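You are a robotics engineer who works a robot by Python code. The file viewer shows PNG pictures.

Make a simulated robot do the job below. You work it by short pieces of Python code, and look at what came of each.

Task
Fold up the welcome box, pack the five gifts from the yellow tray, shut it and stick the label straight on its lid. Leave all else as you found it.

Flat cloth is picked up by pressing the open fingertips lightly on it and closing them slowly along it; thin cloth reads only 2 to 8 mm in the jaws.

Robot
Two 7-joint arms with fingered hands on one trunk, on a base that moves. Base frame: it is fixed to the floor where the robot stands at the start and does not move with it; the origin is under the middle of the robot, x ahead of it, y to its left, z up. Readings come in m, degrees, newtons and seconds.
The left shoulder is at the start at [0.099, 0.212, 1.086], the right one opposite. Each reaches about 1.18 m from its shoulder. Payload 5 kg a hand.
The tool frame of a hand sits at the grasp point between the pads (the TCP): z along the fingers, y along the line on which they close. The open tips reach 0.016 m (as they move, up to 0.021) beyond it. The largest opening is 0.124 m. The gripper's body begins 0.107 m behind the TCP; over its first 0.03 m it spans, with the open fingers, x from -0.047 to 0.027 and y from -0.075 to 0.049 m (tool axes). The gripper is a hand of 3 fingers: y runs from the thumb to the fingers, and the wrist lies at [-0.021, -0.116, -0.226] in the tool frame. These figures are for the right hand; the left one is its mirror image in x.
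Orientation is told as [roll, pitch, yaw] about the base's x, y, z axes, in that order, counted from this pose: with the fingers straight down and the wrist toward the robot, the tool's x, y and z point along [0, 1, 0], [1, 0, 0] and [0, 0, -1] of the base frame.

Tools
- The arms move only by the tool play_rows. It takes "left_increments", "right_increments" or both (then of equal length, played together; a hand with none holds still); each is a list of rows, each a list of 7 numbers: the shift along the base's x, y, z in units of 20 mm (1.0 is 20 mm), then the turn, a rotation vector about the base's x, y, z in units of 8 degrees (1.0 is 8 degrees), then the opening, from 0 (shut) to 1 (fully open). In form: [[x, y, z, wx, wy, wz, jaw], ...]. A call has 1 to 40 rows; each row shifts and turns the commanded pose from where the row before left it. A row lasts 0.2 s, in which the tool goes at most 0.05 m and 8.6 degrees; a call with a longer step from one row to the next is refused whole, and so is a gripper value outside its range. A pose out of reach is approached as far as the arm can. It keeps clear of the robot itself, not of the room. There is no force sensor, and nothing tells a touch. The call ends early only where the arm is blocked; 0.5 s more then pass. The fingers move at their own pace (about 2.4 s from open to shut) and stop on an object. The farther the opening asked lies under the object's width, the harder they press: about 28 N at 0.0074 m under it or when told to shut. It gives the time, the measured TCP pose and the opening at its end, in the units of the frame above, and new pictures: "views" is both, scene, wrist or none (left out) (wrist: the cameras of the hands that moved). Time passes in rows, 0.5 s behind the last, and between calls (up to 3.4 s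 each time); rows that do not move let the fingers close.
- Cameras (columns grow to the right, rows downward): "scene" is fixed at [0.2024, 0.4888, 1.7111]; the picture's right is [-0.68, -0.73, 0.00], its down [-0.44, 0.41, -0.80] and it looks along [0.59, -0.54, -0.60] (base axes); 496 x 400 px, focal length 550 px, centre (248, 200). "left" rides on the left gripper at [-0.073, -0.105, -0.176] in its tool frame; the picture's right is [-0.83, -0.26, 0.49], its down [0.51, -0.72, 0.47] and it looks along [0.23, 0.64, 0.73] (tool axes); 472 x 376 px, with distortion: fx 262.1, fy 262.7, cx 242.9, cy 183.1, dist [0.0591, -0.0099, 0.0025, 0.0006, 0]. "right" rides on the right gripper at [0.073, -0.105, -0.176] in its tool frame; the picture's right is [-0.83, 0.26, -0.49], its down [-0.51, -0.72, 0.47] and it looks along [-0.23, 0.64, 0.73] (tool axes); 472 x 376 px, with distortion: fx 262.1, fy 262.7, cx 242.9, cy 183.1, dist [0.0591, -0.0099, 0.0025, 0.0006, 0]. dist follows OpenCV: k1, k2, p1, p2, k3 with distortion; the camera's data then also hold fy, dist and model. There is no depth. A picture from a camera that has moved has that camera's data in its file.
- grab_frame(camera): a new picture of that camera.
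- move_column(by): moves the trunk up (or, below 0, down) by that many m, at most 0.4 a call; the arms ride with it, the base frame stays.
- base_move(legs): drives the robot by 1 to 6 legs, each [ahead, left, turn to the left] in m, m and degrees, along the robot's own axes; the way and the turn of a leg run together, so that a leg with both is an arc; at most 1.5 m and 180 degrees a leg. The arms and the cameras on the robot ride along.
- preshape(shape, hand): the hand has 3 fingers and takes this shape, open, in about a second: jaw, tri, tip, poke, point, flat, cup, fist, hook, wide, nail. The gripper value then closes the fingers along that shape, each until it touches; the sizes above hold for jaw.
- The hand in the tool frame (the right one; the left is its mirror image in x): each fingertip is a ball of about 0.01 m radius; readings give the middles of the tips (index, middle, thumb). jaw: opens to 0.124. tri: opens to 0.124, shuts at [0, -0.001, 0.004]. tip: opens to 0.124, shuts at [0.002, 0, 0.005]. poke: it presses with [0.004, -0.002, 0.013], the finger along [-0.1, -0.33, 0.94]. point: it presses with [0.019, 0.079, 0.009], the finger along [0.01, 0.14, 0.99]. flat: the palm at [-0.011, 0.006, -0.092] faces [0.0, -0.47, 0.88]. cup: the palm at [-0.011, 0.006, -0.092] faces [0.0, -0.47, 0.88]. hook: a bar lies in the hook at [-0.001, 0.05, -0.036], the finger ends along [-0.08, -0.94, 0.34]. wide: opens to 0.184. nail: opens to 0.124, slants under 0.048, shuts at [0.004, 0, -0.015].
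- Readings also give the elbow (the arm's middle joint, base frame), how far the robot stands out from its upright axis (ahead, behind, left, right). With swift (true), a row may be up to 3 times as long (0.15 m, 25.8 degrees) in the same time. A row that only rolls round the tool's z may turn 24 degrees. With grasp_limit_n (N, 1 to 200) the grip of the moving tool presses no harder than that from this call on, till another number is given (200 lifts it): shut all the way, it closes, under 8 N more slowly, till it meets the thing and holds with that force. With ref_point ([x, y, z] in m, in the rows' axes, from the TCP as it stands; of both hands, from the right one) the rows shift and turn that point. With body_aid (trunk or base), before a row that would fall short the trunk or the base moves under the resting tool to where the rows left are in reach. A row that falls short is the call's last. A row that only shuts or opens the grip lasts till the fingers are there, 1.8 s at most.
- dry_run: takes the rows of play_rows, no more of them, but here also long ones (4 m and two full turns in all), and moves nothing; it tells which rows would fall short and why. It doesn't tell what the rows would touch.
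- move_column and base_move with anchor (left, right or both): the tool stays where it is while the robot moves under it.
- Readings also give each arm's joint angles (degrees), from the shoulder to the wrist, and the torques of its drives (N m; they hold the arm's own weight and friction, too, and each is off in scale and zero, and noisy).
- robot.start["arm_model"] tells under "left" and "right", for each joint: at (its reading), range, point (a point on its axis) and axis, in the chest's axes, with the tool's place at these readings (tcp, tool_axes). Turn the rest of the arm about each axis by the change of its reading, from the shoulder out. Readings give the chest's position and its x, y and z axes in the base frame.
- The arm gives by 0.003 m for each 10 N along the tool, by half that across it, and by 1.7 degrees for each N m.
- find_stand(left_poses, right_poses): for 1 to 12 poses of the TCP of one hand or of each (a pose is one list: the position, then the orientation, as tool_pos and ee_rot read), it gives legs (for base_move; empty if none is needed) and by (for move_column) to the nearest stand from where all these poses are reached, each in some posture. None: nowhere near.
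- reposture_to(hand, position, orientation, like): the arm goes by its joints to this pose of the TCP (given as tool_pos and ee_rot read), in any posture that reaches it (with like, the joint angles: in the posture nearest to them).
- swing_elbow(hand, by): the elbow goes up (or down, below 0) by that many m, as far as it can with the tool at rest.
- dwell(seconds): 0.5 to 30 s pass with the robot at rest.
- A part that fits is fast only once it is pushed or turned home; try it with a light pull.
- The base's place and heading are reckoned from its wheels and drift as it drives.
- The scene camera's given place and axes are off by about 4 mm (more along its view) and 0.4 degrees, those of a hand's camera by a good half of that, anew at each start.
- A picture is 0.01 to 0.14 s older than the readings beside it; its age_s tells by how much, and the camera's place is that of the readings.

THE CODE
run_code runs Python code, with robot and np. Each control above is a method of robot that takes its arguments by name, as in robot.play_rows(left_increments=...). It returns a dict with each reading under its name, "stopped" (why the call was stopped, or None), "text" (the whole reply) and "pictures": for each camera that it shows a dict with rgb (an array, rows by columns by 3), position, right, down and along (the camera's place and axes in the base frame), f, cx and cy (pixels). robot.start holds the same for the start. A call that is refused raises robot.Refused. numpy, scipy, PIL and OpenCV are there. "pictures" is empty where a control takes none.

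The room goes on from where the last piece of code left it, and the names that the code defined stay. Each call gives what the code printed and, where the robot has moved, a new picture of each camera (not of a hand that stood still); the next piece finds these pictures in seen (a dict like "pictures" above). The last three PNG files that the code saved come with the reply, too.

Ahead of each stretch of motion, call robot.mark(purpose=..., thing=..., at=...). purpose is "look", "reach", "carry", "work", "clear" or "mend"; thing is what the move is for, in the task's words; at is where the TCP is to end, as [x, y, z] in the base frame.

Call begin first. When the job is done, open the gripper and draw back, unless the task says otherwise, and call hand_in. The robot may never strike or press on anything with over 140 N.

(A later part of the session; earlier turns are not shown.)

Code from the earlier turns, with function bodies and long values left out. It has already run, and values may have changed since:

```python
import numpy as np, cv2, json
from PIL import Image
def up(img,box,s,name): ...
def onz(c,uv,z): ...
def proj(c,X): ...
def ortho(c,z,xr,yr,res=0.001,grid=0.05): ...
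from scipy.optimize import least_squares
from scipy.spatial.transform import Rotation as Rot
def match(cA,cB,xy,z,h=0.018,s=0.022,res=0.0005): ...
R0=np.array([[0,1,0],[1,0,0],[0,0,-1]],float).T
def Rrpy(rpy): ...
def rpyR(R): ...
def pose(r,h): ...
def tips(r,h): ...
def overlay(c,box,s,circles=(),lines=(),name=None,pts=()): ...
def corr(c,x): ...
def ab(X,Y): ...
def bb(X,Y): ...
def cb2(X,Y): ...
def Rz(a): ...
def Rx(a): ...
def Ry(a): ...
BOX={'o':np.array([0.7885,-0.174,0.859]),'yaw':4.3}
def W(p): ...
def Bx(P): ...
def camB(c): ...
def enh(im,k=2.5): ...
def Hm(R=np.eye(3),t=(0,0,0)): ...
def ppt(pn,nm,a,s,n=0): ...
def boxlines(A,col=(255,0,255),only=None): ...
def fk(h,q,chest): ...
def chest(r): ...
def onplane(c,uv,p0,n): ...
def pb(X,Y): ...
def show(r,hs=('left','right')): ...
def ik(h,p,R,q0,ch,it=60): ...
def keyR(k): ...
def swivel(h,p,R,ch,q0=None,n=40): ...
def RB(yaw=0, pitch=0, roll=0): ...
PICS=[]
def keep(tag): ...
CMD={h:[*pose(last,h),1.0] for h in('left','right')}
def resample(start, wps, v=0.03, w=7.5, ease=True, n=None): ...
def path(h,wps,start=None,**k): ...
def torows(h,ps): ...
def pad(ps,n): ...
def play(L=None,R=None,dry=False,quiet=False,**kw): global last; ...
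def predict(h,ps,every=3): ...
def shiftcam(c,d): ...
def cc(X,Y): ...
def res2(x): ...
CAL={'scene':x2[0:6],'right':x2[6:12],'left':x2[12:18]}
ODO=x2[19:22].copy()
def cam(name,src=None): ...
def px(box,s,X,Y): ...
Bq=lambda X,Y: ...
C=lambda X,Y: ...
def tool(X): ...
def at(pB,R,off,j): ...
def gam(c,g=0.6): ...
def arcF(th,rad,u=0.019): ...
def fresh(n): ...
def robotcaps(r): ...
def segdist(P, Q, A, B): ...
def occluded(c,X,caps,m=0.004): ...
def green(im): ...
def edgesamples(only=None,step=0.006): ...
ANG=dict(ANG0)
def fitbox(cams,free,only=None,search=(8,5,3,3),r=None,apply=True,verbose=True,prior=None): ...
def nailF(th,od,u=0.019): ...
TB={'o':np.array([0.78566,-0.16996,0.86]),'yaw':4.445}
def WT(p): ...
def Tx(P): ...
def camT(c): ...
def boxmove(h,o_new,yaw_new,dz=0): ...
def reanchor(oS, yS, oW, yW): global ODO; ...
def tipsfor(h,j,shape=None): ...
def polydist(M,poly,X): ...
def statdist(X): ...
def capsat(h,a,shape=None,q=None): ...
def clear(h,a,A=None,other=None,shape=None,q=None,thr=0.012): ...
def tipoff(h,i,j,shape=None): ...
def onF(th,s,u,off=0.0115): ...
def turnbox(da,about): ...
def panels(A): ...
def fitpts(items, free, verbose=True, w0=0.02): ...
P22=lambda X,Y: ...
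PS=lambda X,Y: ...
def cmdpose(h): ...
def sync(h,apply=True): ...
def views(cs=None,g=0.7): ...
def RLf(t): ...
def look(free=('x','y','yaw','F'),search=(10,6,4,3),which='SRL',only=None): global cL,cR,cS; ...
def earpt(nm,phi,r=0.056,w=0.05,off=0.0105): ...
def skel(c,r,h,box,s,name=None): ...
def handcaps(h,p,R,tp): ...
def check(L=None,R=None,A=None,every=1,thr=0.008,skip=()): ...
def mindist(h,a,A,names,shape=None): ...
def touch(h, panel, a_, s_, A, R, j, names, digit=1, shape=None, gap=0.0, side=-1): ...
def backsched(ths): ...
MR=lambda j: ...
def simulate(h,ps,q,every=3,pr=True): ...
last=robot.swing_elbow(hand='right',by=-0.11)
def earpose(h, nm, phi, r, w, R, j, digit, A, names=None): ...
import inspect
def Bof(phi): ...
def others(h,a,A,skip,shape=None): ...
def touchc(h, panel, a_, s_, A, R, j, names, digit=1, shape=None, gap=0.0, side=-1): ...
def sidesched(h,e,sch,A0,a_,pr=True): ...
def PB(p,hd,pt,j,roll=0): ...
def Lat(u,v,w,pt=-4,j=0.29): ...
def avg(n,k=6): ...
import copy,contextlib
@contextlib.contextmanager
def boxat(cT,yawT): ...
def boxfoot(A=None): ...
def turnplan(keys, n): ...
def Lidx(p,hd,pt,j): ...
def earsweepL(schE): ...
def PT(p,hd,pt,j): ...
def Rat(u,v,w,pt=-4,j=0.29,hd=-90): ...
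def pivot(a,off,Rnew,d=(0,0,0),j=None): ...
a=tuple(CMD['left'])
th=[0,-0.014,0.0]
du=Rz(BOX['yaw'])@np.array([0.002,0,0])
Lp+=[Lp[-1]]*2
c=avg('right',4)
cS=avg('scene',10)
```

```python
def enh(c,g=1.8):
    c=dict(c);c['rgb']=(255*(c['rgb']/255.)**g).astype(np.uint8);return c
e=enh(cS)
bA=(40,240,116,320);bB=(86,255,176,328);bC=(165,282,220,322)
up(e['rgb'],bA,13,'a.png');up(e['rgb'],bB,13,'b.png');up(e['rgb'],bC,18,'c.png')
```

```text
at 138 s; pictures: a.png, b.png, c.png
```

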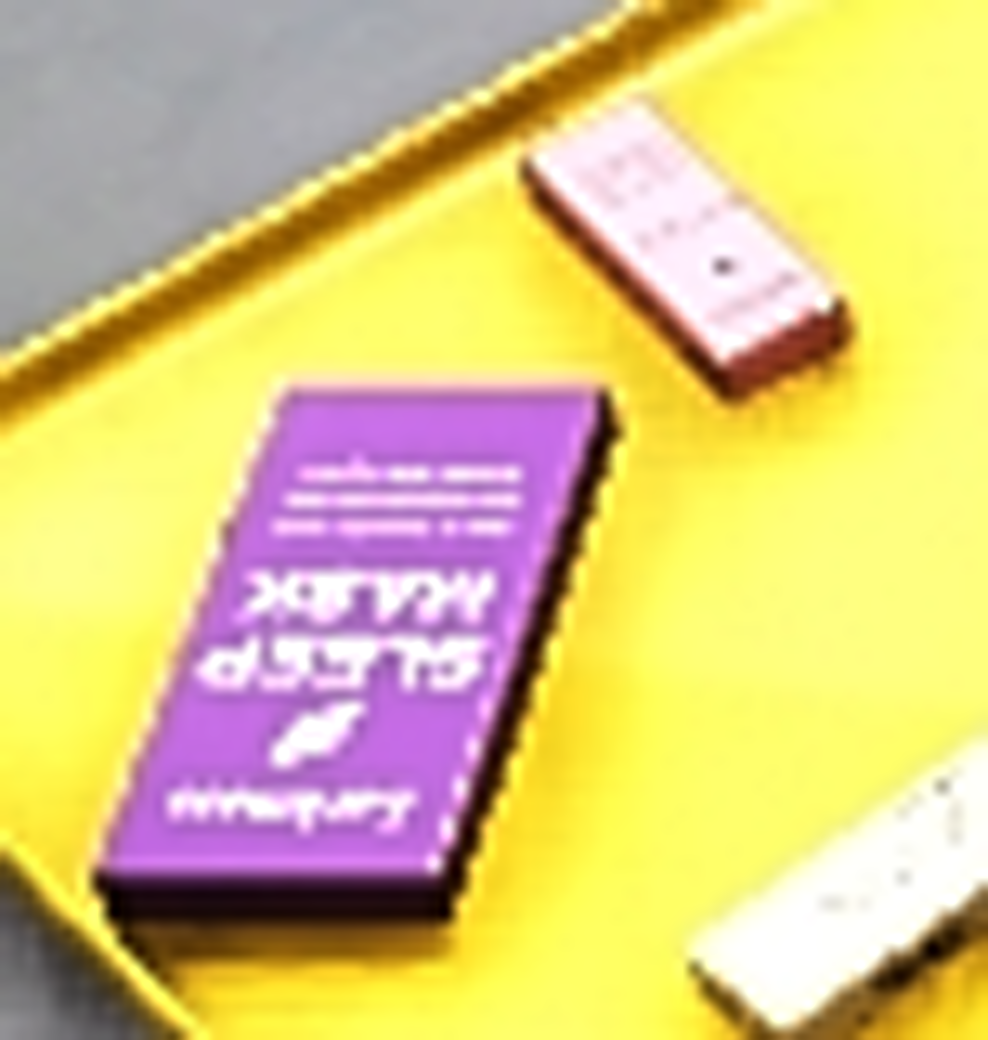

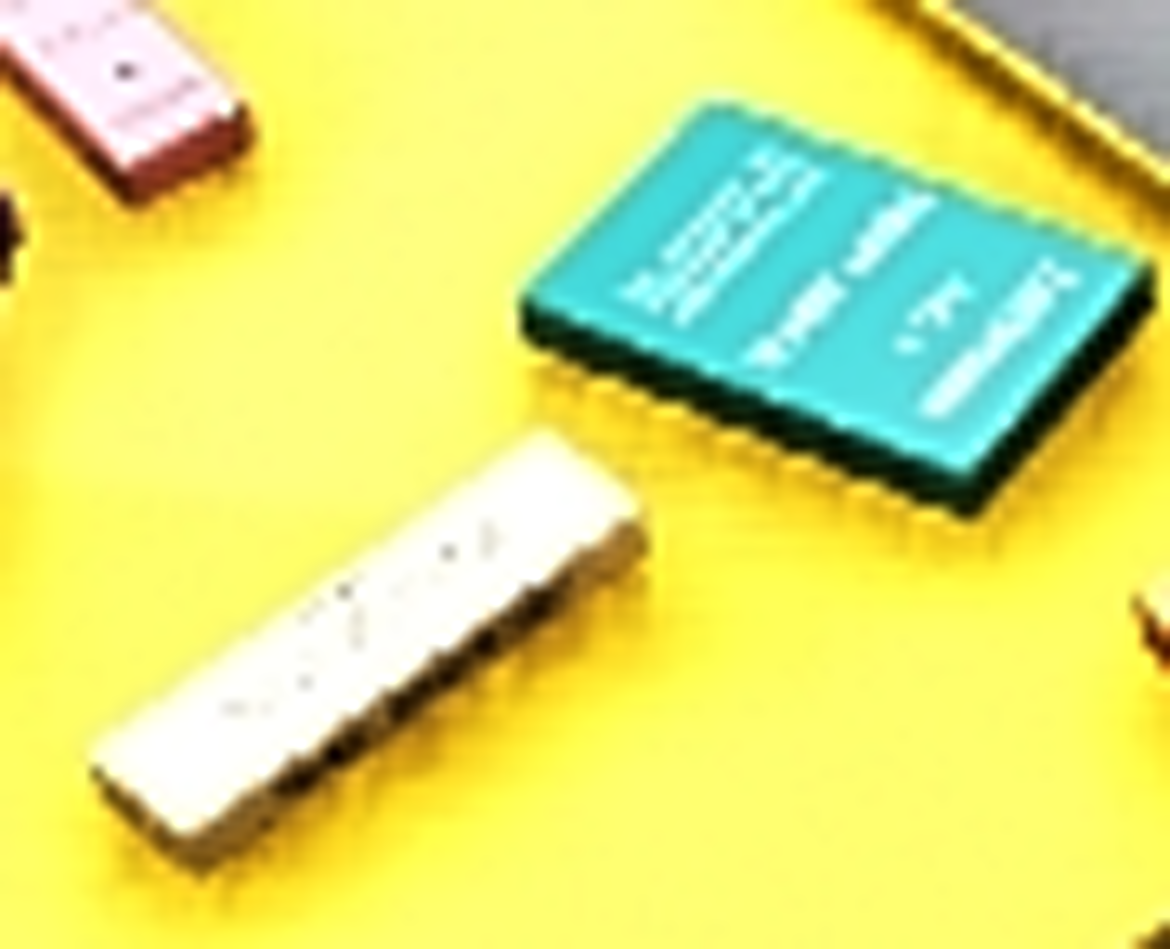

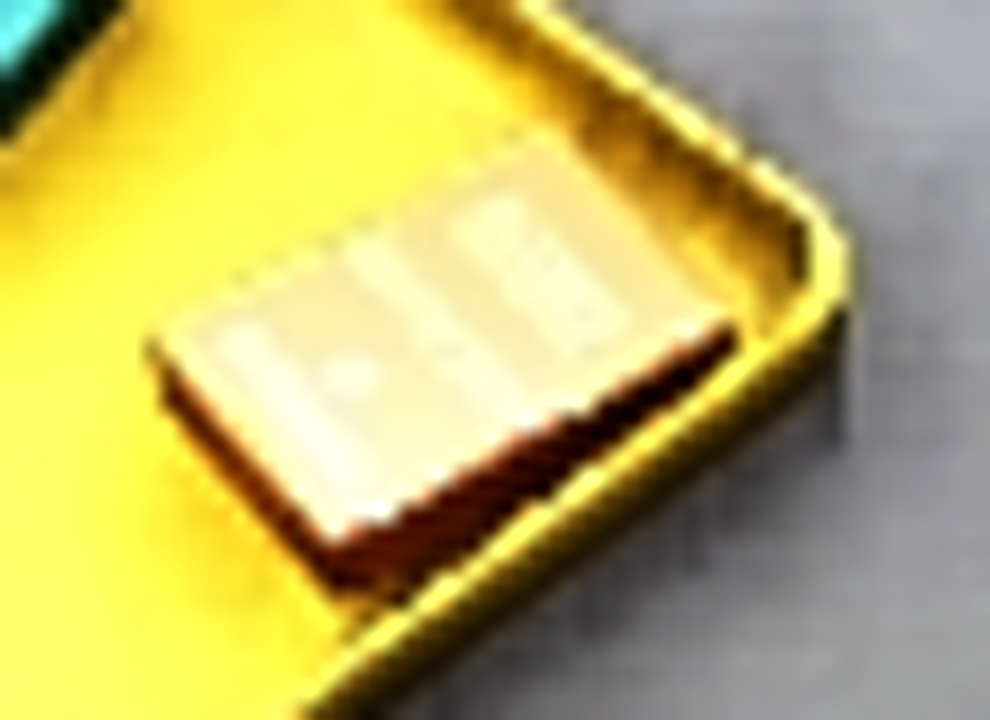

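```python
ZF=0.003  # tray floor above the table (guess)
def gcorners(g):
    u,v,y,l,w,h=g;R_=Rz(y)
    return np.array([np.array([u,v,ZF])+R_@np.array([a*l/2,b*w/2,z*h]) for z in(1,0) for a,b in((1,1),(-1,1),(-1,-1),(1,-1))])
def glines(g,col=(255,0,255)):
    C=[WT(x) for x in gcorners(g)];E=[(0,1),(1,2),(2,3),(3,0),(4,5),(5,6),(6,7),(7,4),(0,4),(1,5),(2,6),(3,7)]
    return [(C[i],C[j],col) for i,j in E]
obs={'purple':(bA,13,[(283,385),(605,385),(445,875),(93,872)],[(455,922),(108,920),(622,432)]),
'pink':(bA,13,[(636,92),(843,297),(726,362),(518,155)],[(738,404),(856,338)]),
'teal':(bB,13,[(712,92),(1152,258),(965,476),(517,298)],[(970,524),(527,342),(1158,304)]),
'white':(bB,13,[(545,425),(643,508),(187,836),(86,756)],[(200,880),(650,552)]),
'orange':(bC,18,[(540,118),(738,315),(332,543),(143,335)],[(340,603),(160,400)])}
G={};GOBS={}
for k,(b,s,top,bot) in obs.items():
    tp=[px(b,s,*p) for p in top];bt=[px(b,s,*p) for p in bot]
    X=np.array([Tx(onz(cS,p,0.86+0.016)) for p in tp]).reshape(4,3);c=X.mean(0);e1=(X[0]-X[1]+X[3]-X[2])/2;e2=(X[1]-X[2]+X[0]-X[3])/2
    if np.linalg.norm(e1)<np.linalg.norm(e2): e1,e2=e2,e1
    g=np.array([c[0],c[1],np.degrees(np.arctan2(e1[1],e1[0])),np.linalg.norm(e1),np.linalg.norm(e2),0.013])
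    uv=proj(cS,np.array([WT(x) for x in gcorners(g)]))
    it=[(cS,p,int(np.linalg.norm(uv[:4]-p,axis=1).argmin())) for p in tp]+[(cS,p,4+int(np.linalg.norm(uv[4:]-p,axis=1).argmin())) for p in bt]
    GOBS[k]=it
    rs=lambda g: np.concatenate([proj(c_,WT(gcorners(g)[i]))[0]-p for c_,p,i in it])
    sol=least_squares(rs,g,x_scale=[.001,.001,1,.001,.001,.001]);G[k]=sol.x;print(k,sol.x.round(4),'rms',np.sqrt(np.mean(sol.fun**2)).round(2),'world',WT([*sol.x[:2],0]).round(3))
# tray rim corners
bT=(10,220,220,380)
for p in [(635,25),(1225,462),(608,925),(42,372)]: print(Tx(onz(cS,px(bT,6,*p),0.86+0.015)).round(4))
im=ortho(camT(cS),0.016,(0.0,0.42),(0.13,0.49),0.0004,0.05);Image.fromarray(im).save('a.png')
```

```text
purple [ 2.90400e-01  3.67300e-01 -4.76269e+01  1.07300e-01  5.43000e-02
  1.09000e-02] rms 0.1 world [1.047 0.219 0.86 ]
pink [ 0.3317  0.278  -4.5902  0.0699  0.0229  0.0099] rms 0.09 world [1.095 0.133 0.86 ]
teal [1.89200e-01 2.29300e-01 1.56977e+01 8.81000e-02 5.45000e-02 1.06000e-02] rms 0.07 world [0.956 0.073 0.86 ]
white [ 1.83300e-01  3.27000e-01 -8.80817e+01  8.91000e-02  2.50000e-02
  1.04000e-02] rms 0.17 world [0.943 0.17  0.86 ]
orange [ 7.74000e-02  2.18300e-01 -9.90096e+01  5.40000e-02  3.89000e-02
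  1.05000e-02] rms 0.14 world [0.846 0.054 0.86 ]
[0.3849 0.1741 0.015 ]
[0.0451 0.1794 0.015 ]
[0.0485 0.4329 0.015 ]
[0.3826 0.431  0.015 ]
at 138 s; pictures: a.png
```

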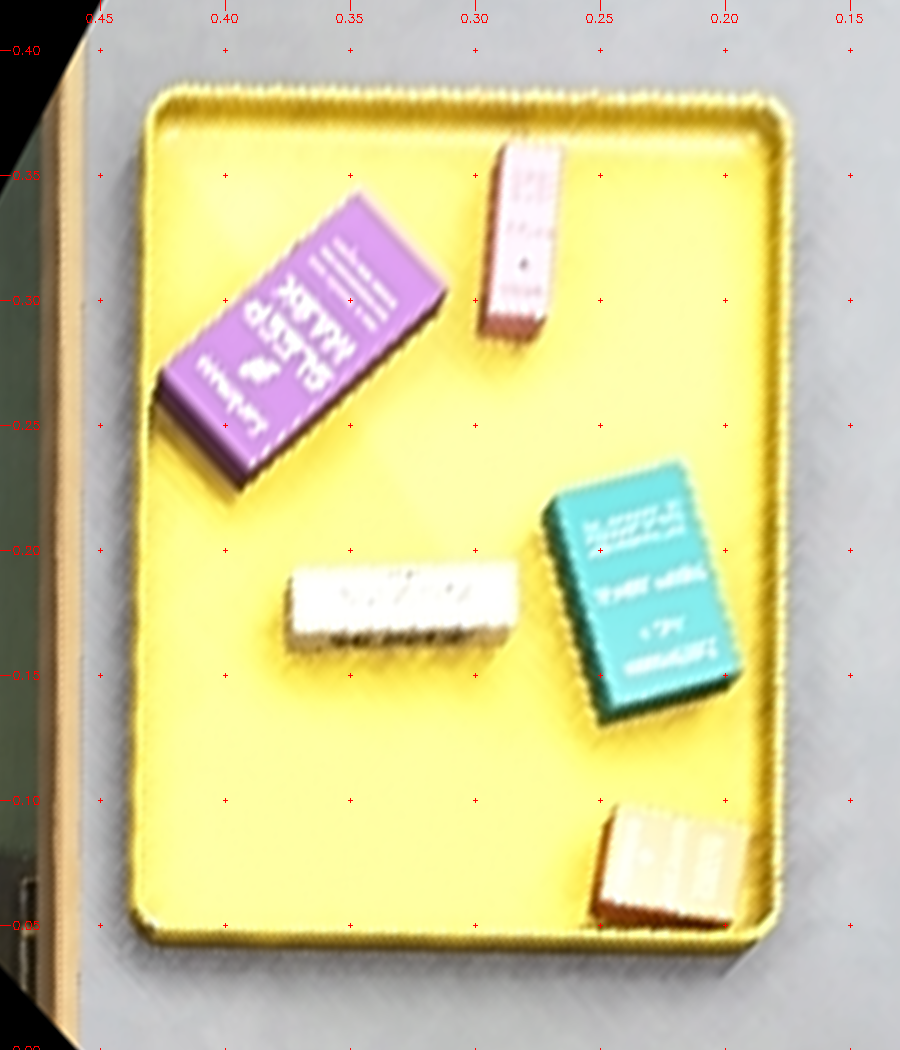

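```python
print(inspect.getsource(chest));ch=chest(last);print(ch)
print(last['text'][-330:])
heads={'purple':42.4,'pink':-94.6,'teal':-74.3,'white':1.9,'orange':-99}
def gpose(k,z=0.019,j=0.6,hd=None,pt=0): return PT([G[k][0],G[k][1],z],heads[k] if hd is None else hd,pt,j)
def chs(dx,dy=0,dz=0):
    c=copy.deepcopy(chest(last))
    if isinstance(c,tuple): return (c[0]+np.array([dx,dy,dz]),)+tuple(c[1:])
    c[:3,3]+=[dx,dy,dz];return c
q0=np.array([80,30,-50,80,70,-70,-20.])
for dx,dz in((0.15,0),(0.2,0),(0.25,0),(0.3,0),(0.2,-0.08),(0.25,-0.08)):
    print('dx',dx,dz)
    for k in G:
        a=gpose(k);q,e,pts=ik('left',a[0],a[1],q0,chs(dx,0,dz),300);print('   ',k,q.round(0),round(e,3),pts[3].round(2))
def pl(a): return list(map(float,a[0]))+list(map(float,Rot.from_matrix(a[1]@R0.T).as_euler('xyz',degrees=True)))
print(robot.find_stand(left_poses=[pl(gpose(k)) for k in G])['text'])
```

```text
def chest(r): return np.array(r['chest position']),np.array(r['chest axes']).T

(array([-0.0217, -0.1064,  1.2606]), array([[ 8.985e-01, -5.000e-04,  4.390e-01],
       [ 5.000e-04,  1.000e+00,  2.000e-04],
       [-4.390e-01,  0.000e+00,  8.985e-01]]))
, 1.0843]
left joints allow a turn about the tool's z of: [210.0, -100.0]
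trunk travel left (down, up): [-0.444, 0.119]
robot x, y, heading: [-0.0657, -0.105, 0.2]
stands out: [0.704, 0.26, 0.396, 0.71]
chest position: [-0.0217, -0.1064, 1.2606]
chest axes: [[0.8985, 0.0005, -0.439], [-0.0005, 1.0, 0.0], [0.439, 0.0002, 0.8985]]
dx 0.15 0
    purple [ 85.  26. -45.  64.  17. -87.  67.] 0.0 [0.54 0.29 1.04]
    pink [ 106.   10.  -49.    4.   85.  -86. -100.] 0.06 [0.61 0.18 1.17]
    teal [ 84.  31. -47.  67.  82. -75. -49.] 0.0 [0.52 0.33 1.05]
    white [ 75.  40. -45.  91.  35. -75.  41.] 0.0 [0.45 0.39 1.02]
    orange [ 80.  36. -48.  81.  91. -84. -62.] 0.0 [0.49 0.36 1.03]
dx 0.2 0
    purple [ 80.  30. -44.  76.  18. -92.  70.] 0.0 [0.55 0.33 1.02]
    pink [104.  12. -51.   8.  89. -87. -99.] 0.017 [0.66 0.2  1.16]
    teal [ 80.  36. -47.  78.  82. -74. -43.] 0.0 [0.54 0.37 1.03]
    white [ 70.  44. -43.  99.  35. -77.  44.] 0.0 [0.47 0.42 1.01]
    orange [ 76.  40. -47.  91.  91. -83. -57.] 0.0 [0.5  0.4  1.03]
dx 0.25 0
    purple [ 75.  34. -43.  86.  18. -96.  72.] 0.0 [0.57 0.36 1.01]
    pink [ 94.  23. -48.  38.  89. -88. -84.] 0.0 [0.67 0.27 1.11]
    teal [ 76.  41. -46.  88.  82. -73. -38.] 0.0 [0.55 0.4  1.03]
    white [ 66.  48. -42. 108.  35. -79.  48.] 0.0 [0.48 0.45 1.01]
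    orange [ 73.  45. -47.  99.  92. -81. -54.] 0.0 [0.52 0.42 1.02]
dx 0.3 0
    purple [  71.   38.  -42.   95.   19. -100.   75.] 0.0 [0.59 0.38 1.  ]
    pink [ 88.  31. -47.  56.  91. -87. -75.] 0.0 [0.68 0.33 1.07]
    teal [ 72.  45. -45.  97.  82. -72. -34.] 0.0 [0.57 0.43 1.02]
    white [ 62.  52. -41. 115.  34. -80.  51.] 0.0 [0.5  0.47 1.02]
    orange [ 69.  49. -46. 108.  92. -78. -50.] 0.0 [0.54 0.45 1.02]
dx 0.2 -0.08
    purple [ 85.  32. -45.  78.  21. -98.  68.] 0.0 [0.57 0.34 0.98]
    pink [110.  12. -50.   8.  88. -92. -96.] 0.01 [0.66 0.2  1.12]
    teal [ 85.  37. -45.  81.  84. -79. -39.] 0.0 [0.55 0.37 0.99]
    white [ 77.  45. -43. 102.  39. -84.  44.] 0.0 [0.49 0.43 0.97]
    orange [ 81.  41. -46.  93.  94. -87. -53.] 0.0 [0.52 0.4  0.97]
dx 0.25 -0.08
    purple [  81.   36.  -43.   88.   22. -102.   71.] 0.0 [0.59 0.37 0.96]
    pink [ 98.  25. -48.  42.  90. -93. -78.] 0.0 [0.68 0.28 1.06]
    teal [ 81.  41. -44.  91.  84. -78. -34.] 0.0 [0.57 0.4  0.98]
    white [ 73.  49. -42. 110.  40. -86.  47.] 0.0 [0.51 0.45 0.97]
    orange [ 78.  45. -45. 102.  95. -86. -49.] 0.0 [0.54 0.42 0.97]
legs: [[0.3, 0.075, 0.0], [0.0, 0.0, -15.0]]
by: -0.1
at 138 s; pictures: scene
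```

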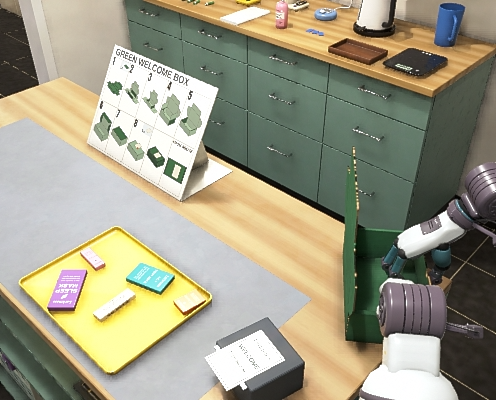

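```python
t=robot.start['text'];i=t.find('stands out');print(t[i-300:i+300])
print(len(PICS),[ (type(p),) for p in PICS[:2]])
c=fresh('right');Image.fromarray(cv2.resize(gam(c,0.6)['rgb'],None,fx=2,fy=2)).save('a.png')
c=fresh('left');Image.fromarray(cv2.resize(gam(c,0.6)['rgb'],None,fx=2,fy=2)).save('b.png')
```

```text
, 0.0056], [0.0003, -0.0722, 0.0027]]
right_joint angles: [26.5, 114.8, 13.9, 116.3, 90.9, -51.2, 39.1]
right_joint torques: [20.4, 29.84, 15.4, -9.03, -0.28, 0.95, 0.34]
right_elbow: [0.1668, -0.6428, 1.2869]
trunk travel left (down, up): [-0.275, 0.288]
robot x, y, heading: [-0.0022, 0.001, -0.3]
stands out: [0.926, 0.297, 0.523, 0.737]
chest position: [0.0836, 0.0, 1.0977]
chest axes: [[0.8074, 0.0, -0.59], [0.0, 1.0, 0.0], [0.59, 0.0, 0.8074]]
3 [(<class 'tuple'>,), (<class 'tuple'>,)]
at 138 s; pictures: a.png, b.png
```

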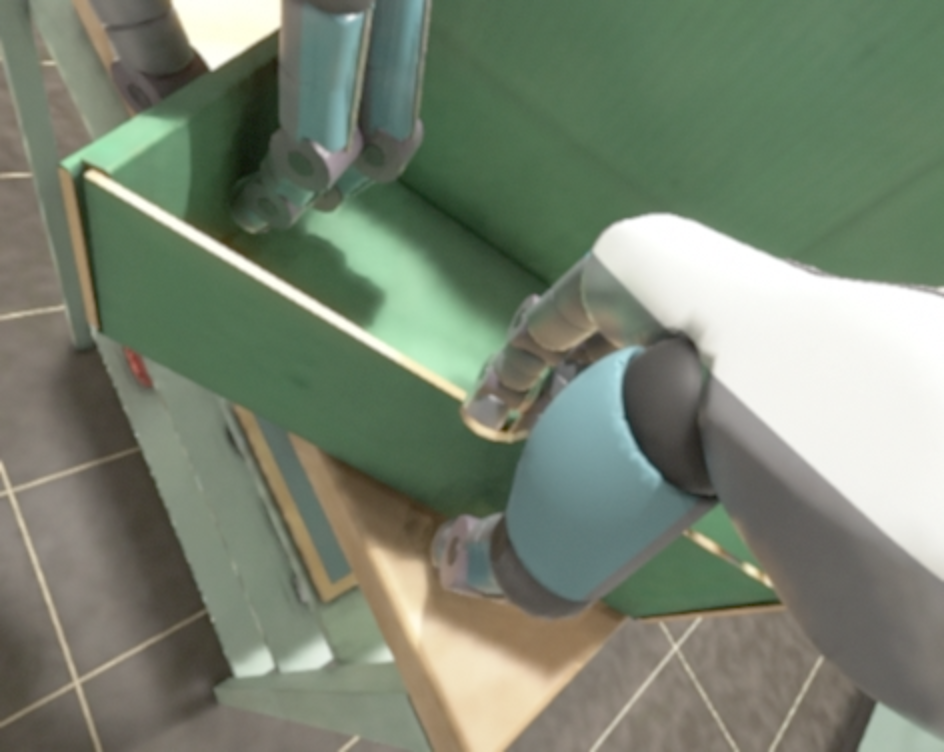

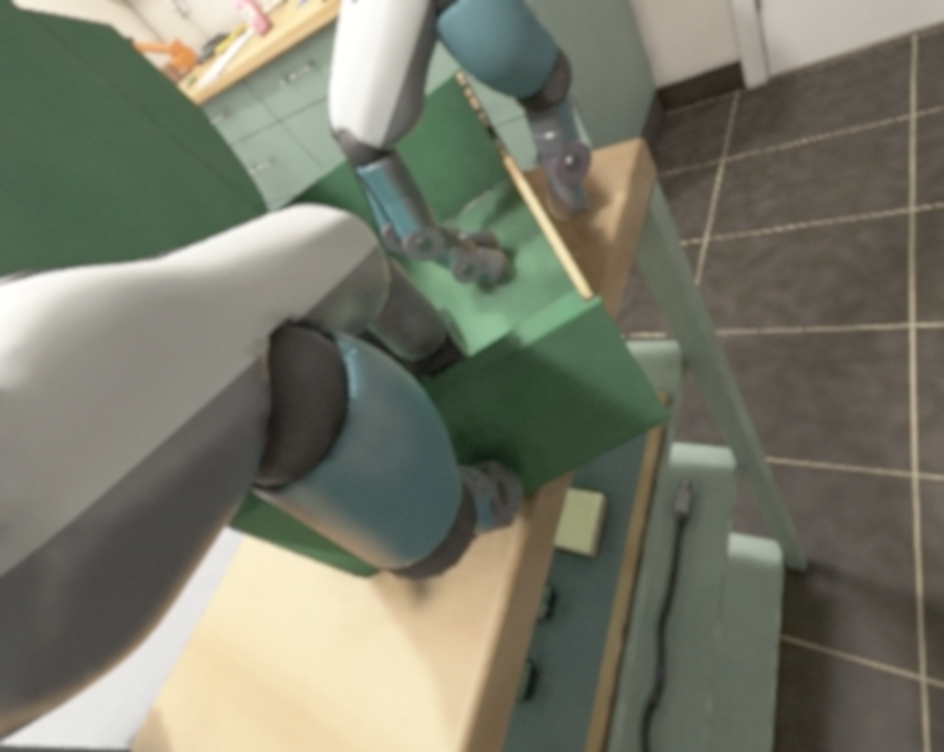

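```python
for p in ([1.15,0.1,0.9,0,0,0],[1.3,0.1,0.9,0,0,0],[1.45,0.1,0.9,0,0,0],[1.7,0.1,0.9,0,0,0]):
    print(p,robot.find_stand(left_poses=[p])['text'].replace('\n',' '))
print(robot.find_stand(left_poses=[pl(gpose('pink'))])['text'])
print({k:(v if k!='arm_model' and k!='pictures' and k!='text' else '...') for k,v in robot.start.items()})
for t,s,l in PICS: print(t,l['clock'],l['stands out'],l['left_tool_pos'],l['right_tool_pos'])
```

```text
[1.15, 0.1, 0.9, 0, 0, 0] legs: [[0.3, 0.0, 0.0]] by: -0.1
[1.3, 0.1, 0.9, 0, 0, 0] legs: [[0.3, 0.075, 0.0], [0.0, 0.0, -30.0]] by: -0.2
[1.45, 0.1, 0.9, 0, 0, 0] legs: [[0.975, -0.6, 0.0]] by: 0.0
[1.7, 0.1, 0.9, 0, 0, 0] legs: [[1.2, -0.6, 0.0]] by: 0.0
legs: [[0.3, 0.075, 0.0], [0.0, 0.0, -15.0]]
by: -0.2
{'stopped': None, 'text': '...', 'clock': 0.0, 'left_tool_pos': [0.8304, 0.1912, 1.0033], 'left_ee_rot': [0.1, 0.0, 0.1], 'left_width': 0.1236, 'left_shape': 'jaw', 'left_fingertips': [[-0.0093, 0.07, 0.0033], [0.0158, 0.0707, 0.0051], [-0.0001, -0.0711, 0.0018]], 'left_joint angles': [98.2, 29.2, -29.2, 102.6, 38.7, -108.8, 33.5], 'left_joint torques': [40.14, 1.42, 10.65, 5.89, -0.55, 1.14, 0.23], 'left_elbow': [0.4898, 0.4286, 0.9156], 'right_tool_pos': [0.6822, -0.4318, 1.015], 'right_ee_rot': [0.1, -0.1, 0.0], 'right_width': 0.1235, 'right_shape': 'jaw', 'right_fingertips': [[0.0091, 0.071, 0.0046], [-0.0155, 0.0715, 0.0056], [0.0003, -0.0722, 0.0027]], 'right_joint angles': [26.5, 114.8, 13.9, 116.3, 90.9, -51.2, 39.1], 'right_joint torques': [20.4, 29.84, 15.4, -9.03, -0.28, 0.95, 0.34], 'right_elbow': [0.1668, -0.6428, 1.2869], 'trunk travel left (down, up)': [-0.275, 0.288], 'robot x, y, heading': [-0.0022, 0.001, -0.3], 'stands out': [0.926, 0.297, 0.523, 0.737], 'chest position': [0.0836, 0.0, 1.0977], 'chest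 axes': [[0.8074, 0.0, -0.59], [0.0, 1.0, 0.0], [0.59, 0.0, 0.8074]], 'pictures': '...', 'arm_model': '...'}
hover 12.1 [0.815, 0.26, 0.638, 0.676] [0.8286, 0.1919, 1.0032] [0.7212, -0.2081, 0.9589]
nailhover 19.5 [0.765, 0.26, 0.614, 0.672] [0.7993, -0.0186, 0.8996] [0.7198, -0.2047, 0.8921]
try1 24.3 [0.762, 0.26, 0.589, 0.672] [0.7964, -0.0406, 0.8714] [0.7192, -0.2055, 0.8792]
at 138 s; pictures: scene
```

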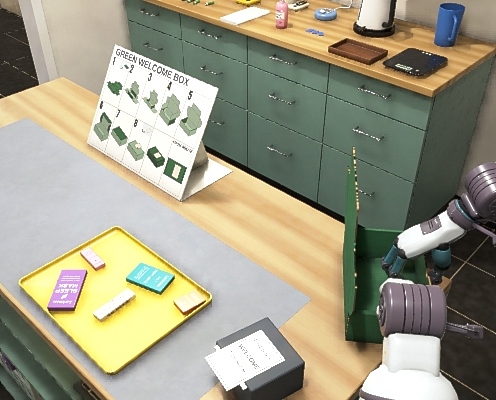

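```python
def HS(h,psi,tilt=0,spin=0):
    # 'handshake': fingers point along psi (box frame), tilted down by tilt, index on top
    M=np.array([[0,0,1],[0,-1,0],[1,0,0]],float).T if h=='right' else np.array([[0,0,-1],[0,1,0],[1,0,0]],float).T
    return Rz(BOX['yaw']+psi)@Ry(tilt)@M@Rz(spin)
def flappose(h,D,turn,lam,a_=0.105,s_=0.054,j=0.0,tilt=0,A0=None):
    nm='Dn' if h=='right' else 'Df';A={**ANG,**(A0 or {}),nm:D,'L':lam};pn=panels(A);sg=np.sign(np.mean([p[0] for p in pn[nm][1]]))
    R_=HS(h,-turn if h=='right' else 180+turn,tilt);off=tipsfor(h,j);off=(off[:2].mean(0)+off[2])/2
    return at(ppt(pn,nm,sg*a_,s_),R_,off,j)
ch2=chs(0.25)
def ikbest(h,a,ch,q0):
    q,e,pts=ik(h,a[0],a[1],q0,ch,300);return q,e,pts
with boxat((0.03,-0.06),90):
    for h in('left','right'):
        q=np.array([60,45,-40,100,60,-40,0.])
        for D,turn,lam in((0,0,0),(30,30,0),(60,55,0),(97,62,0),(97,62,25),(97,62,45)):
            a=flappose(h,D,turn,lam,tilt=8);q,e,pts=ik(h,a[0],a[1],q,ch2,300);print(h,D,lam,q.round(0),round(e,3),'elb',pts[3].round(2),'wr',pts[5].round(2))
        q=np.array([80,40,-45,100,50,-80,0.])
        for T_a,pt in((0,0),(40,35),(80,62),(112,80)):
            pn=panels({**ANG,'T':T_a});a=at(ppt(pn,'T',0,0.058),RB(-90,pt),[0,0,0.004],0);q,e,pts=ik(h,a[0],a[1],q,ch2,300);print(h,'tuck',T_a,q.round(0),round(e,3),'elb',pts[3].round(2),'wr',pts[5].round(2))
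        for pt in(25,0):
            a=PB([0,0.04,0.125],-90,pt,0.6);q,e,pts=ik(h,a[0],a[1],q,ch2,300);print(h,'close',q.round(0),round(e,3),'elb',pts[3].round(2),'wr',pts[5].round(2))
```

```text
left 0 0 [ 46.  37. -22. 115.  70. -33.  63.] 0.0 elb [0.41 0.38 0.9 ] wr [0.76 0.16 1.06]
left 30 0 [ 31.  10. -13. 131.  10. -49.  89.] 0.0 elb [0.32 0.18 0.78] wr [0.65 0.06 1.06]
left 60 0 [ 21. -16. -18. 133. -35. -48.  94.] 0.0 elb [ 0.24 -0.04  0.79] wr [ 0.6  -0.07  1.06]
left 97 0 [ 20. -21. -25. 129. -55. -48. 106.] 0.0 elb [ 0.23 -0.08  0.81] wr [ 0.59 -0.13  1.06]
left 97 25 [ 12. -20. -27. 131. -59. -45. 110.] 0.0 elb [ 0.17 -0.07  0.81] wr [ 0.55 -0.14  1.03]
left 97 45 [  7. -19. -28. 130. -64. -40. 116.] 0.0 elb [ 0.13 -0.06  0.82] wr [ 0.53 -0.14  1.  ]
left tuck 0 [ 102.   11.  -58.  101.   40. -113.   68.] 0.0 elb [0.71 0.17 1.16] wr [ 0.79 -0.21  1.38]
left tuck 40 [ 102.   16.  -76.  121.    7. -110.   80.] 0.0 elb [0.7  0.2  1.14] wr [ 0.65 -0.22  1.26]
left tuck 80 [ 102.   16.  -97.  124.  -27. -113.   88.] 0.0 elb [0.7  0.21 1.13] wr [ 0.59 -0.22  1.11]
left tuck 112 [  99.   15. -107.  116.  -50. -113.   92.] 0.0 elb [0.69 0.2  1.1 ] wr [ 0.61 -0.22  1.  ]
left close [  71.   11.  -68.  126.  -14. -113.   65.] 0.0 elb [0.59 0.16 0.93] wr [ 0.58 -0.22  1.14]
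left close [  47.  -21.  -32.  119.  -31. -113.   19.] 0.006 elb [ 0.43 -0.08  0.85] wr [ 0.66 -0.22  1.21]
right 0 0 [ 49.  53. -17.  93. 127. -47.  17.] 0.0 elb [ 0.39 -0.69  0.99] wr [ 0.83 -0.62  1.06]
right 30 0 [ 65.  79. -59. 118. 135.  13.  25.] 0.0 elb [ 0.34 -0.78  1.17] wr [ 0.69 -0.54  1.06]
right 60 0 [ 70.  75. -69. 133. 157.  56.   2.] 0.0 elb [ 0.37 -0.77  1.15] wr [ 0.62 -0.42  1.06]
right 97 0 [ 70.  67. -70. 136. 158.  71.  -3.] 0.0 elb [ 0.41 -0.75  1.11] wr [ 0.61 -0.36  1.06]
right 97 25 [ 65.  69. -72. 139. 151.  73.   1.] 0.0 elb [ 0.38 -0.75  1.1 ] wr [ 0.57 -0.36  1.03]
right 97 45 [ 62.  70. -75. 138. 145.  74.   4.] 0.0 elb [ 0.37 -0.75  1.1 ] wr [ 0.55 -0.36  1.  ]
right tuck 0 [  90.   31.  -39.  113.   46. -109.   45.] 0.0 elb [ 0.64 -0.55  1.09] wr [ 0.8  -0.25  1.38]
right tuck 40 [ 74.  42. -41. 137.  14. -87.  54.] 0.0 elb [ 0.54 -0.62  1.02] wr [ 0.65 -0.26  1.26]
right tuck 80 [ 53.  46. -44. 140. -31. -64.  68.] 0.0 elb [ 0.43 -0.64  0.95] wr [ 0.6  -0.27  1.11]
right tuck 112 [ 42.  43. -44. 131. -69. -52.  91.] 0.0 elb [ 0.37 -0.63  0.9 ] wr [ 0.61 -0.27  1.  ]
right close [ 47.  37. -32. 142.   5. -87.  45.] 0.011 elb [ 0.42 -0.59  0.9 ] wr [ 0.59 -0.27  1.14]
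right close [  59.   31.  -29.  134.   29. -110.   43.] 0.0 elb [ 0.5  -0.55  0.92] wr [ 0.67 -0.26  1.21]
at 138 s; pictures: none, as the robot has not moved
```

```python
look(free=('x','y','yaw','F','B','L'),search=(4,3))
def slerp(Ra,Rb,t): return Rot.from_rotvec(Rot.from_matrix(Rb@Ra.T).as_rotvec()*t).as_matrix()@Ra
with boxat((0.0,-0.06),90): RHS0=HS('right',0,8)
a=CMD['right']
Rw=[(W(Bx(a[0])*[1,1,0]+[0,0.001,0.04]),a[1],0.29),(W(Bx(a[0])*[1,1,0]+[-0.004,0.002,0.108]),a[1],0.29),(WT([-0.262,-0.33,0.17]),slerp(a[1],RHS0,0.45),0.33)]
Rp=path('right',Rw,v=0.03,w=7.5)
pL=CMD['left'][0];gL=Bx(pL);RrelL=Rz(-BOX['yaw'])@CMD['left'][1];c0=Tx(BOX['o'])[:2];y0=BOX['yaw']-TB['yaw']
n=12;wts=np.ones(n);wts[[0,-1]]=0.35;wts[[1,-2]]=0.75;ss=np.cumsum(wts)/wts.sum();BP=[];Lp=[]
for s in ss:
    c=c0+(np.array([0.0,-0.06])-c0)*s;y=y0+(90-y0)*s;BP.append((c,y))
    with boxat(c,y): Lp.append((W(gL),slerp(Rz(BOX['yaw'])@RrelL,RB(180,2),s),0.0))
k0=7
Lp=[tuple(CMD['left'])]*k0+Lp;BP=[(c0,y0)]*k0+BP;Rp=pad(Rp,len(Lp))
qL=np.array(last['left_joint angles']);qR=np.array(last['right_joint angles']);ch=chest(last)
for i,(bp,l,r_) in enumerate(zip(BP,Lp,Rp)):
    with boxat(*bp):
        qL,e,_=ik('left',l[0],l[1],qL,ch);qR,e2,_=ik('right',r_[0],r_[1],qR,ch);d=statdist(boxfoot())
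        print(i,{k:round(v.min()*1000) for k,v in d.items() if k in('dispenser','tray')},{k:v for k,v in clear('left',l,q=qL,thr=0.03).items() if k in('dispenser','label','tray')},qL.round(0).tolist(),round(e,3),clear('right',r_,q=qR,thr=0.02),qR.round(0).tolist(),round(e2,3))
```

```text
fit {'x': (0.2, 0.1), 'y': (-0.9, 0.2), 'yaw': (-0.1, 0.1), 'F': (90.4, 0.1), 'B': (85.7, 0.3), 'L': (2.5, 0.5)} n [400, 139, 147] med 0.86
T [-0.2036 -0.0675  0.    ] 130.6 L [[0.109, 0.013, 0.029], [0.107, -0.011, 0.029], [0.131, 0.006, 0.031]] R [[-0.019, 0.037, 0.013], [-0.043, 0.037, 0.014], [-0.027, 0.093, 0.016]]
0 {'dispenser': 93, 'tray': 265} {} [48.0, 14.0, -32.0, 126.0, 32.0, -91.0, 0.0] 0.0 {'table': ('idx2', 10), 'base': ('idx2', 8), 'F': ('thb2', 4)} [72.0, 61.0, -54.0, 120.0, 64.0, -63.0, 12.0] 0.0
1 {'dispenser': 93, 'tray': 265} {} [48.0, 14.0, -32.0, 126.0, 32.0, -91.0, 0.0] 0.0 {'F': ('thb2', 5)} [74.0, 61.0, -53.0, 121.0, 66.0, -66.0, 12.0] 0.0
2 {'dispenser': 93, 'tray': 265} {} [48.0, 14.0, -32.0, 126.0, 32.0, -91.0, 0.0] 0.0 {'F': ('thb2', 6)} [76.0, 62.0, -52.0, 122.0, 69.0, -68.0, 12.0] 0.0
3 {'dispenser': 93, 'tray': 265} {} [48.0, 14.0, -32.0, 126.0, 32.0, -91.0, 0.0] 0.0 {} [78.0, 62.0, -51.0, 122.0, 71.0, -70.0, 12.0] 0.0
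4 {'dispenser': 93, 'tray': 265} {} [48.0, 14.0, -32.0, 126.0, 32.0, -91.0, 0.0] 0.0 {} [76.0, 66.0, -48.0, 120.0, 78.0, -66.0, 10.0] 0.0
5 {'dispenser': 93, 'tray': 265} {} [48.0, 14.0, -32.0, 126.0, 32.0, -91.0, 0.0] 0.0 {} [74.0, 70.0, -46.0, 118.0, 85.0, -62.0, 7.0] 0.0
6 {'dispenser': 93, 'tray': 265} {} [48.0, 14.0, -32.0, 126.0, 32.0, -91.0, 0.0] 0.0 {} [72.0, 73.0, -44.0, 116.0, 93.0, -59.0, 4.0] 0.0
7 {'dispenser': 87, 'tray': 257} {} [48.0, 14.0, -31.0, 124.0, 33.0, -90.0, -1.0] 0.0 {} [69.0, 76.0, -43.0, 113.0, 101.0, -57.0, -0.0] 0.0
8 {'dispenser': 80, 'tray': 241} {} [50.0, 15.0, -31.0, 121.0, 37.0, -89.0, -5.0] 0.0 {} [67.0, 79.0, -41.0, 110.0, 109.0, -55.0, -5.0] 0.0
9 {'dispenser': 81, 'tray': 216} {} [53.0, 15.0, -30.0, 117.0, 42.0, -88.0, -9.0] 0.0 {} [65.0, 81.0, -40.0, 106.0, 118.0, -54.0, -9.0] 0.0
10 {'dispenser': 88, 'tray': 191} {} [56.0, 16.0, -29.0, 112.0, 46.0, -88.0, -14.0] 0.0 {} [63.0, 83.0, -39.0, 103.0, 126.0, -55.0, -13.0] 0.0
11 {'dispenser': 95, 'tray': 167} {} [58.0, 16.0, -29.0, 107.0, 50.0, -87.0, -19.0] 0.0 {} [62.0, 84.0, -39.0, 101.0, 130.0, -55.0, -15.0] 0.0
12 {'dispenser': 103, 'tray': 146} {} [61.0, 15.0, -29.0, 101.0, 53.0, -87.0, -25.0] 0.0 {} [62.0, 84.0, -39.0, 101.0, 130.0, -55.0, -15.0] 0.0
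13 {'dispenser': 112, 'tray': 128} {} [64.0, 15.0, -29.0, 96.0, 56.0, -87.0, -30.0] 0.0 {} [62.0, 84.0, -39.0, 101.0, 130.0, -55.0, -15.0] 0.0
14 {'dispenser': 126, 'tray': 114} {} [68.0, 14.0, -29.0, 89.0, 59.0, -87.0, -36.0] 0.0 {} [62.0, 84.0, -39.0, 101.0, 130.0, -55.0, -15.0] 0.0
15 {'dispenser': 145, 'tray': 107} {} [71.0, 13.0, -29.0, 83.0, 61.0, -88.0, -42.0] 0.0 {} [62.0, 84.0, -39.0, 101.0, 130.0, -55.0, -15.0] 0.0
16 {'dispenser': 146, 'tray': 107} {} [75.0, 12.0, -30.0, 75.0, 64.0, -88.0, -48.0] 0.0 {} [62.0, 84.0, -39.0, 101.0, 130.0, -55.0, -15.0] 0.0
17 {'dispenser': 147, 'tray': 110} {} [77.0, 11.0, -30.0, 69.0, 65.0, -89.0, -53.0] 0.0 {} [62.0, 84.0, -39.0, 101.0, 130.0, -55.0, -15.0] 0.0
18 {'dispenser': 148, 'tray': 111} {} [79.0, 10.0, -30.0, 66.0, 65.0, -89.0, -56.0] 0.0 {} [62.0, 84.0, -39.0, 101.0, 130.0, -55.0, -15.0] 0.0
at 138 s; pictures: a.png, b.png, c.png
```

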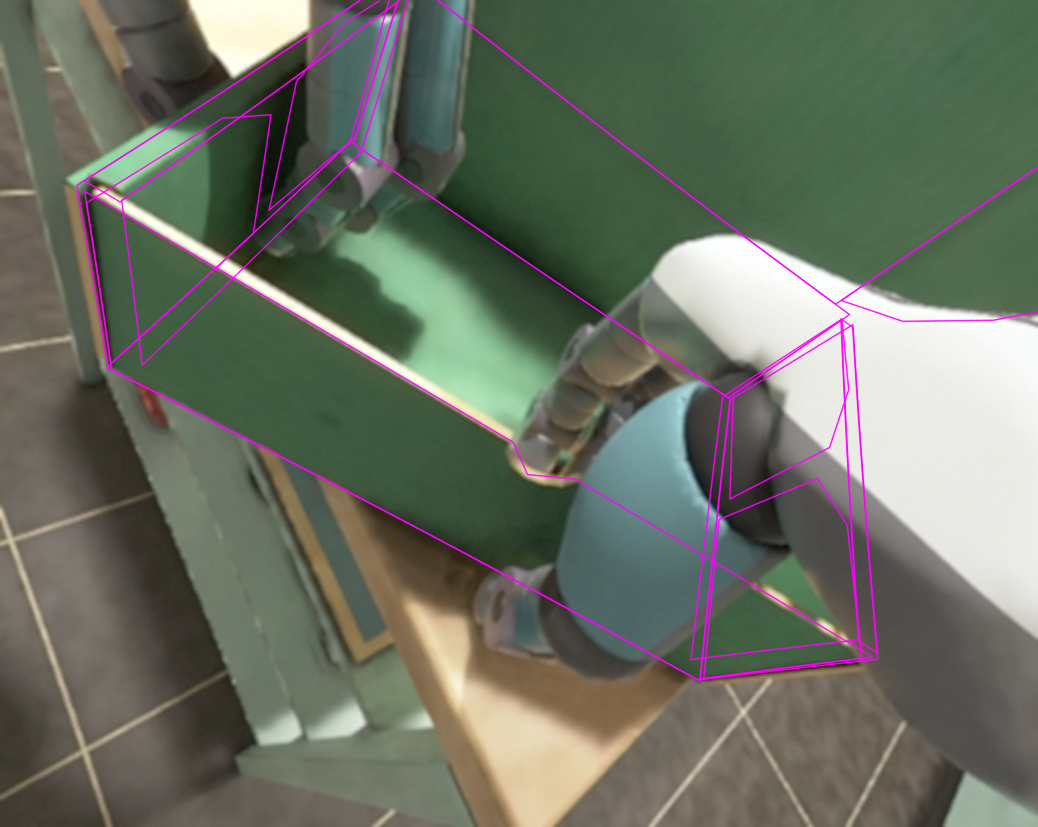

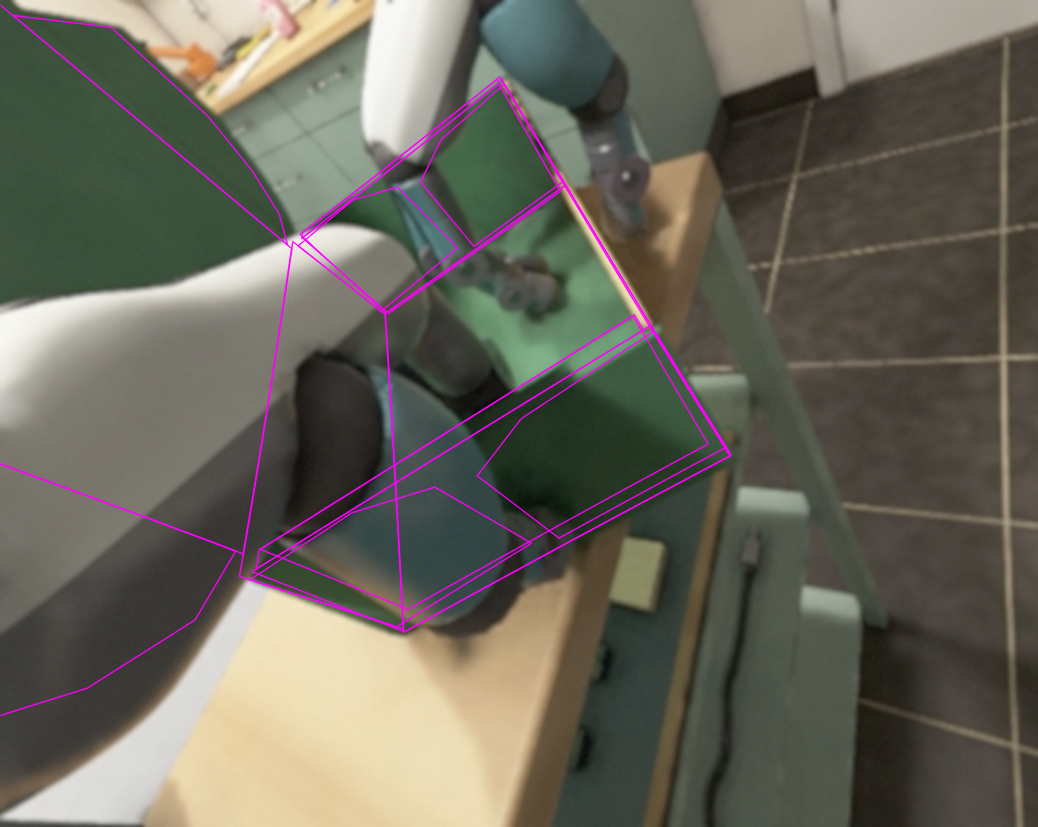

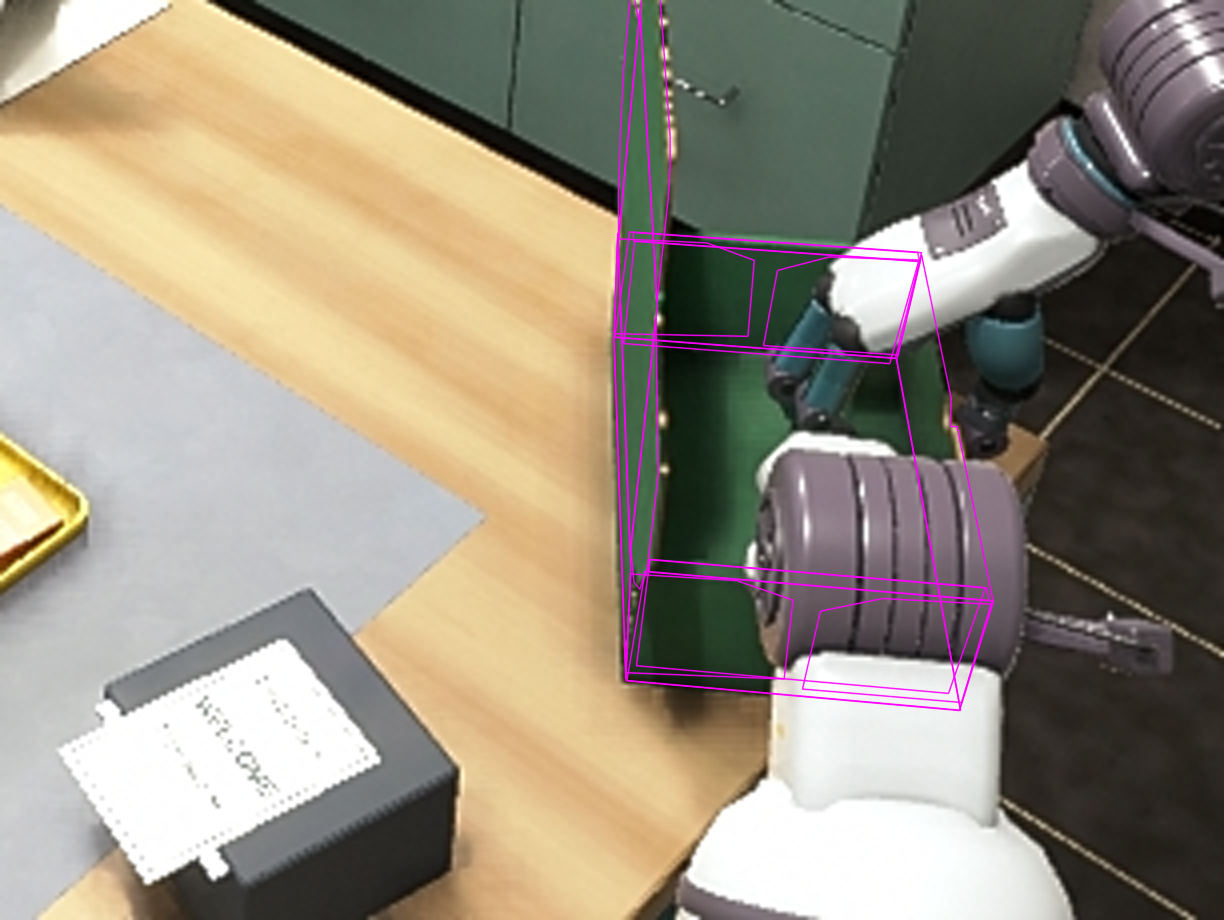

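```python
a=CMD['right']
Rw=[(W(Bx(a[0])*[1,1,0]+[0,0.001,0.04]),a[1],0.29),(W(Bx(a[0])*[1,1,0]+[-0.004,0.002,0.108]),a[1],0.29),(WT([-0.258,-0.32,0.165]),slerp(a[1],RHS0,0.25),0.33)]
Rp=path('right',Rw,v=0.03,w=7.5)
Lp=[(l[0]+[0,0,0.0015*(k0<=i<len(Lp)-2)],l[1],l[2]) for i,l in enumerate(Lp)]
robot.mark(purpose='carry',thing='welcome box: slide it fully onto the table',at=Lp[-1][0].tolist())
play(L=Lp,R=Rp)
BOX['o']=WT([0,-0.06,0]);BOX['yaw']=90+TB['yaw']
look(free=('x','y','yaw','F','B','L'),search=(8,6,4,3))
```

```text
t 142.8 stopped None
left W [ 0.7771 -0.1083  0.8903] B [-0.0131 -0.2379  0.0303] rpy [0.0, -1.9, -85.6] w 0.0124 jaw q [79.1, 10.6, -30.6, 67.2, 65.6, -89.1, -55.2] elb [0.3928, 0.1785, 0.9873]
   tipsB [[-0.0208, -0.2215, 0.0266], [-0.0343, -0.241, 0.0265], [-0.0056, -0.2426, 0.0289]] tau [44.64, -4.06, 7.06, 12.24, 1.11, 0.33, 0.28]
right W [ 0.5529 -0.5089  1.0258] B [-0.1717  0.193   0.1658] rpy [20.1, -2.0, 33.5] w 0.04 jaw q [69.5, 81.9, -41.4, 106.5, 112.4, -59.1, -12.1] elb [0.0792, -0.7886, 1.1988]
   tipsB [[-0.1655, 0.162, 0.1655], [-0.1885, 0.1646, 0.1564], [-0.1668, 0.2221, 0.1614]] tau [21.43, 25.31, 16.62, 0.11, 0.9, 0.85, 0.3]
   err mm [-0.4  0.   0.1] deg [ 0.1  0.  -0. ] tool tips [[-0.0087, 0.0157, 0.0042], [0.015, 0.0151, 0.0043], [-0.0006, -0.0089, 0.0011]]
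   err mm [-0.3  0.1  0.8] deg [0.1 0.1 0.3] tool tips [[0.0089, 0.0299, 0.0047], [-0.016, 0.0299, 0.0053], [0.0, -0.0297, 0.0036]]
fit {'x': (1.6, 0.2), 'y': (1.8, 0.2), 'yaw': (0.6, 0.1), 'F': (88.7, 0.2), 'B': (90.7, 0.5), 'L': (-2.0, 0.7)} n [406, 250, 248] med 0.82
T [ 0.0018 -0.0583  0.    ] 95.0 L [[0.105, 0.013, 0.027], [0.105, -0.01, 0.027], [0.129, 0.005, 0.029]] R [[-0.236, 0.241, 0.165], [-0.256, 0.23, 0.156], [-0.272, 0.289, 0.161]]
at 143 s; pictures: scene, right, left, a.png, b.png, c.png
```

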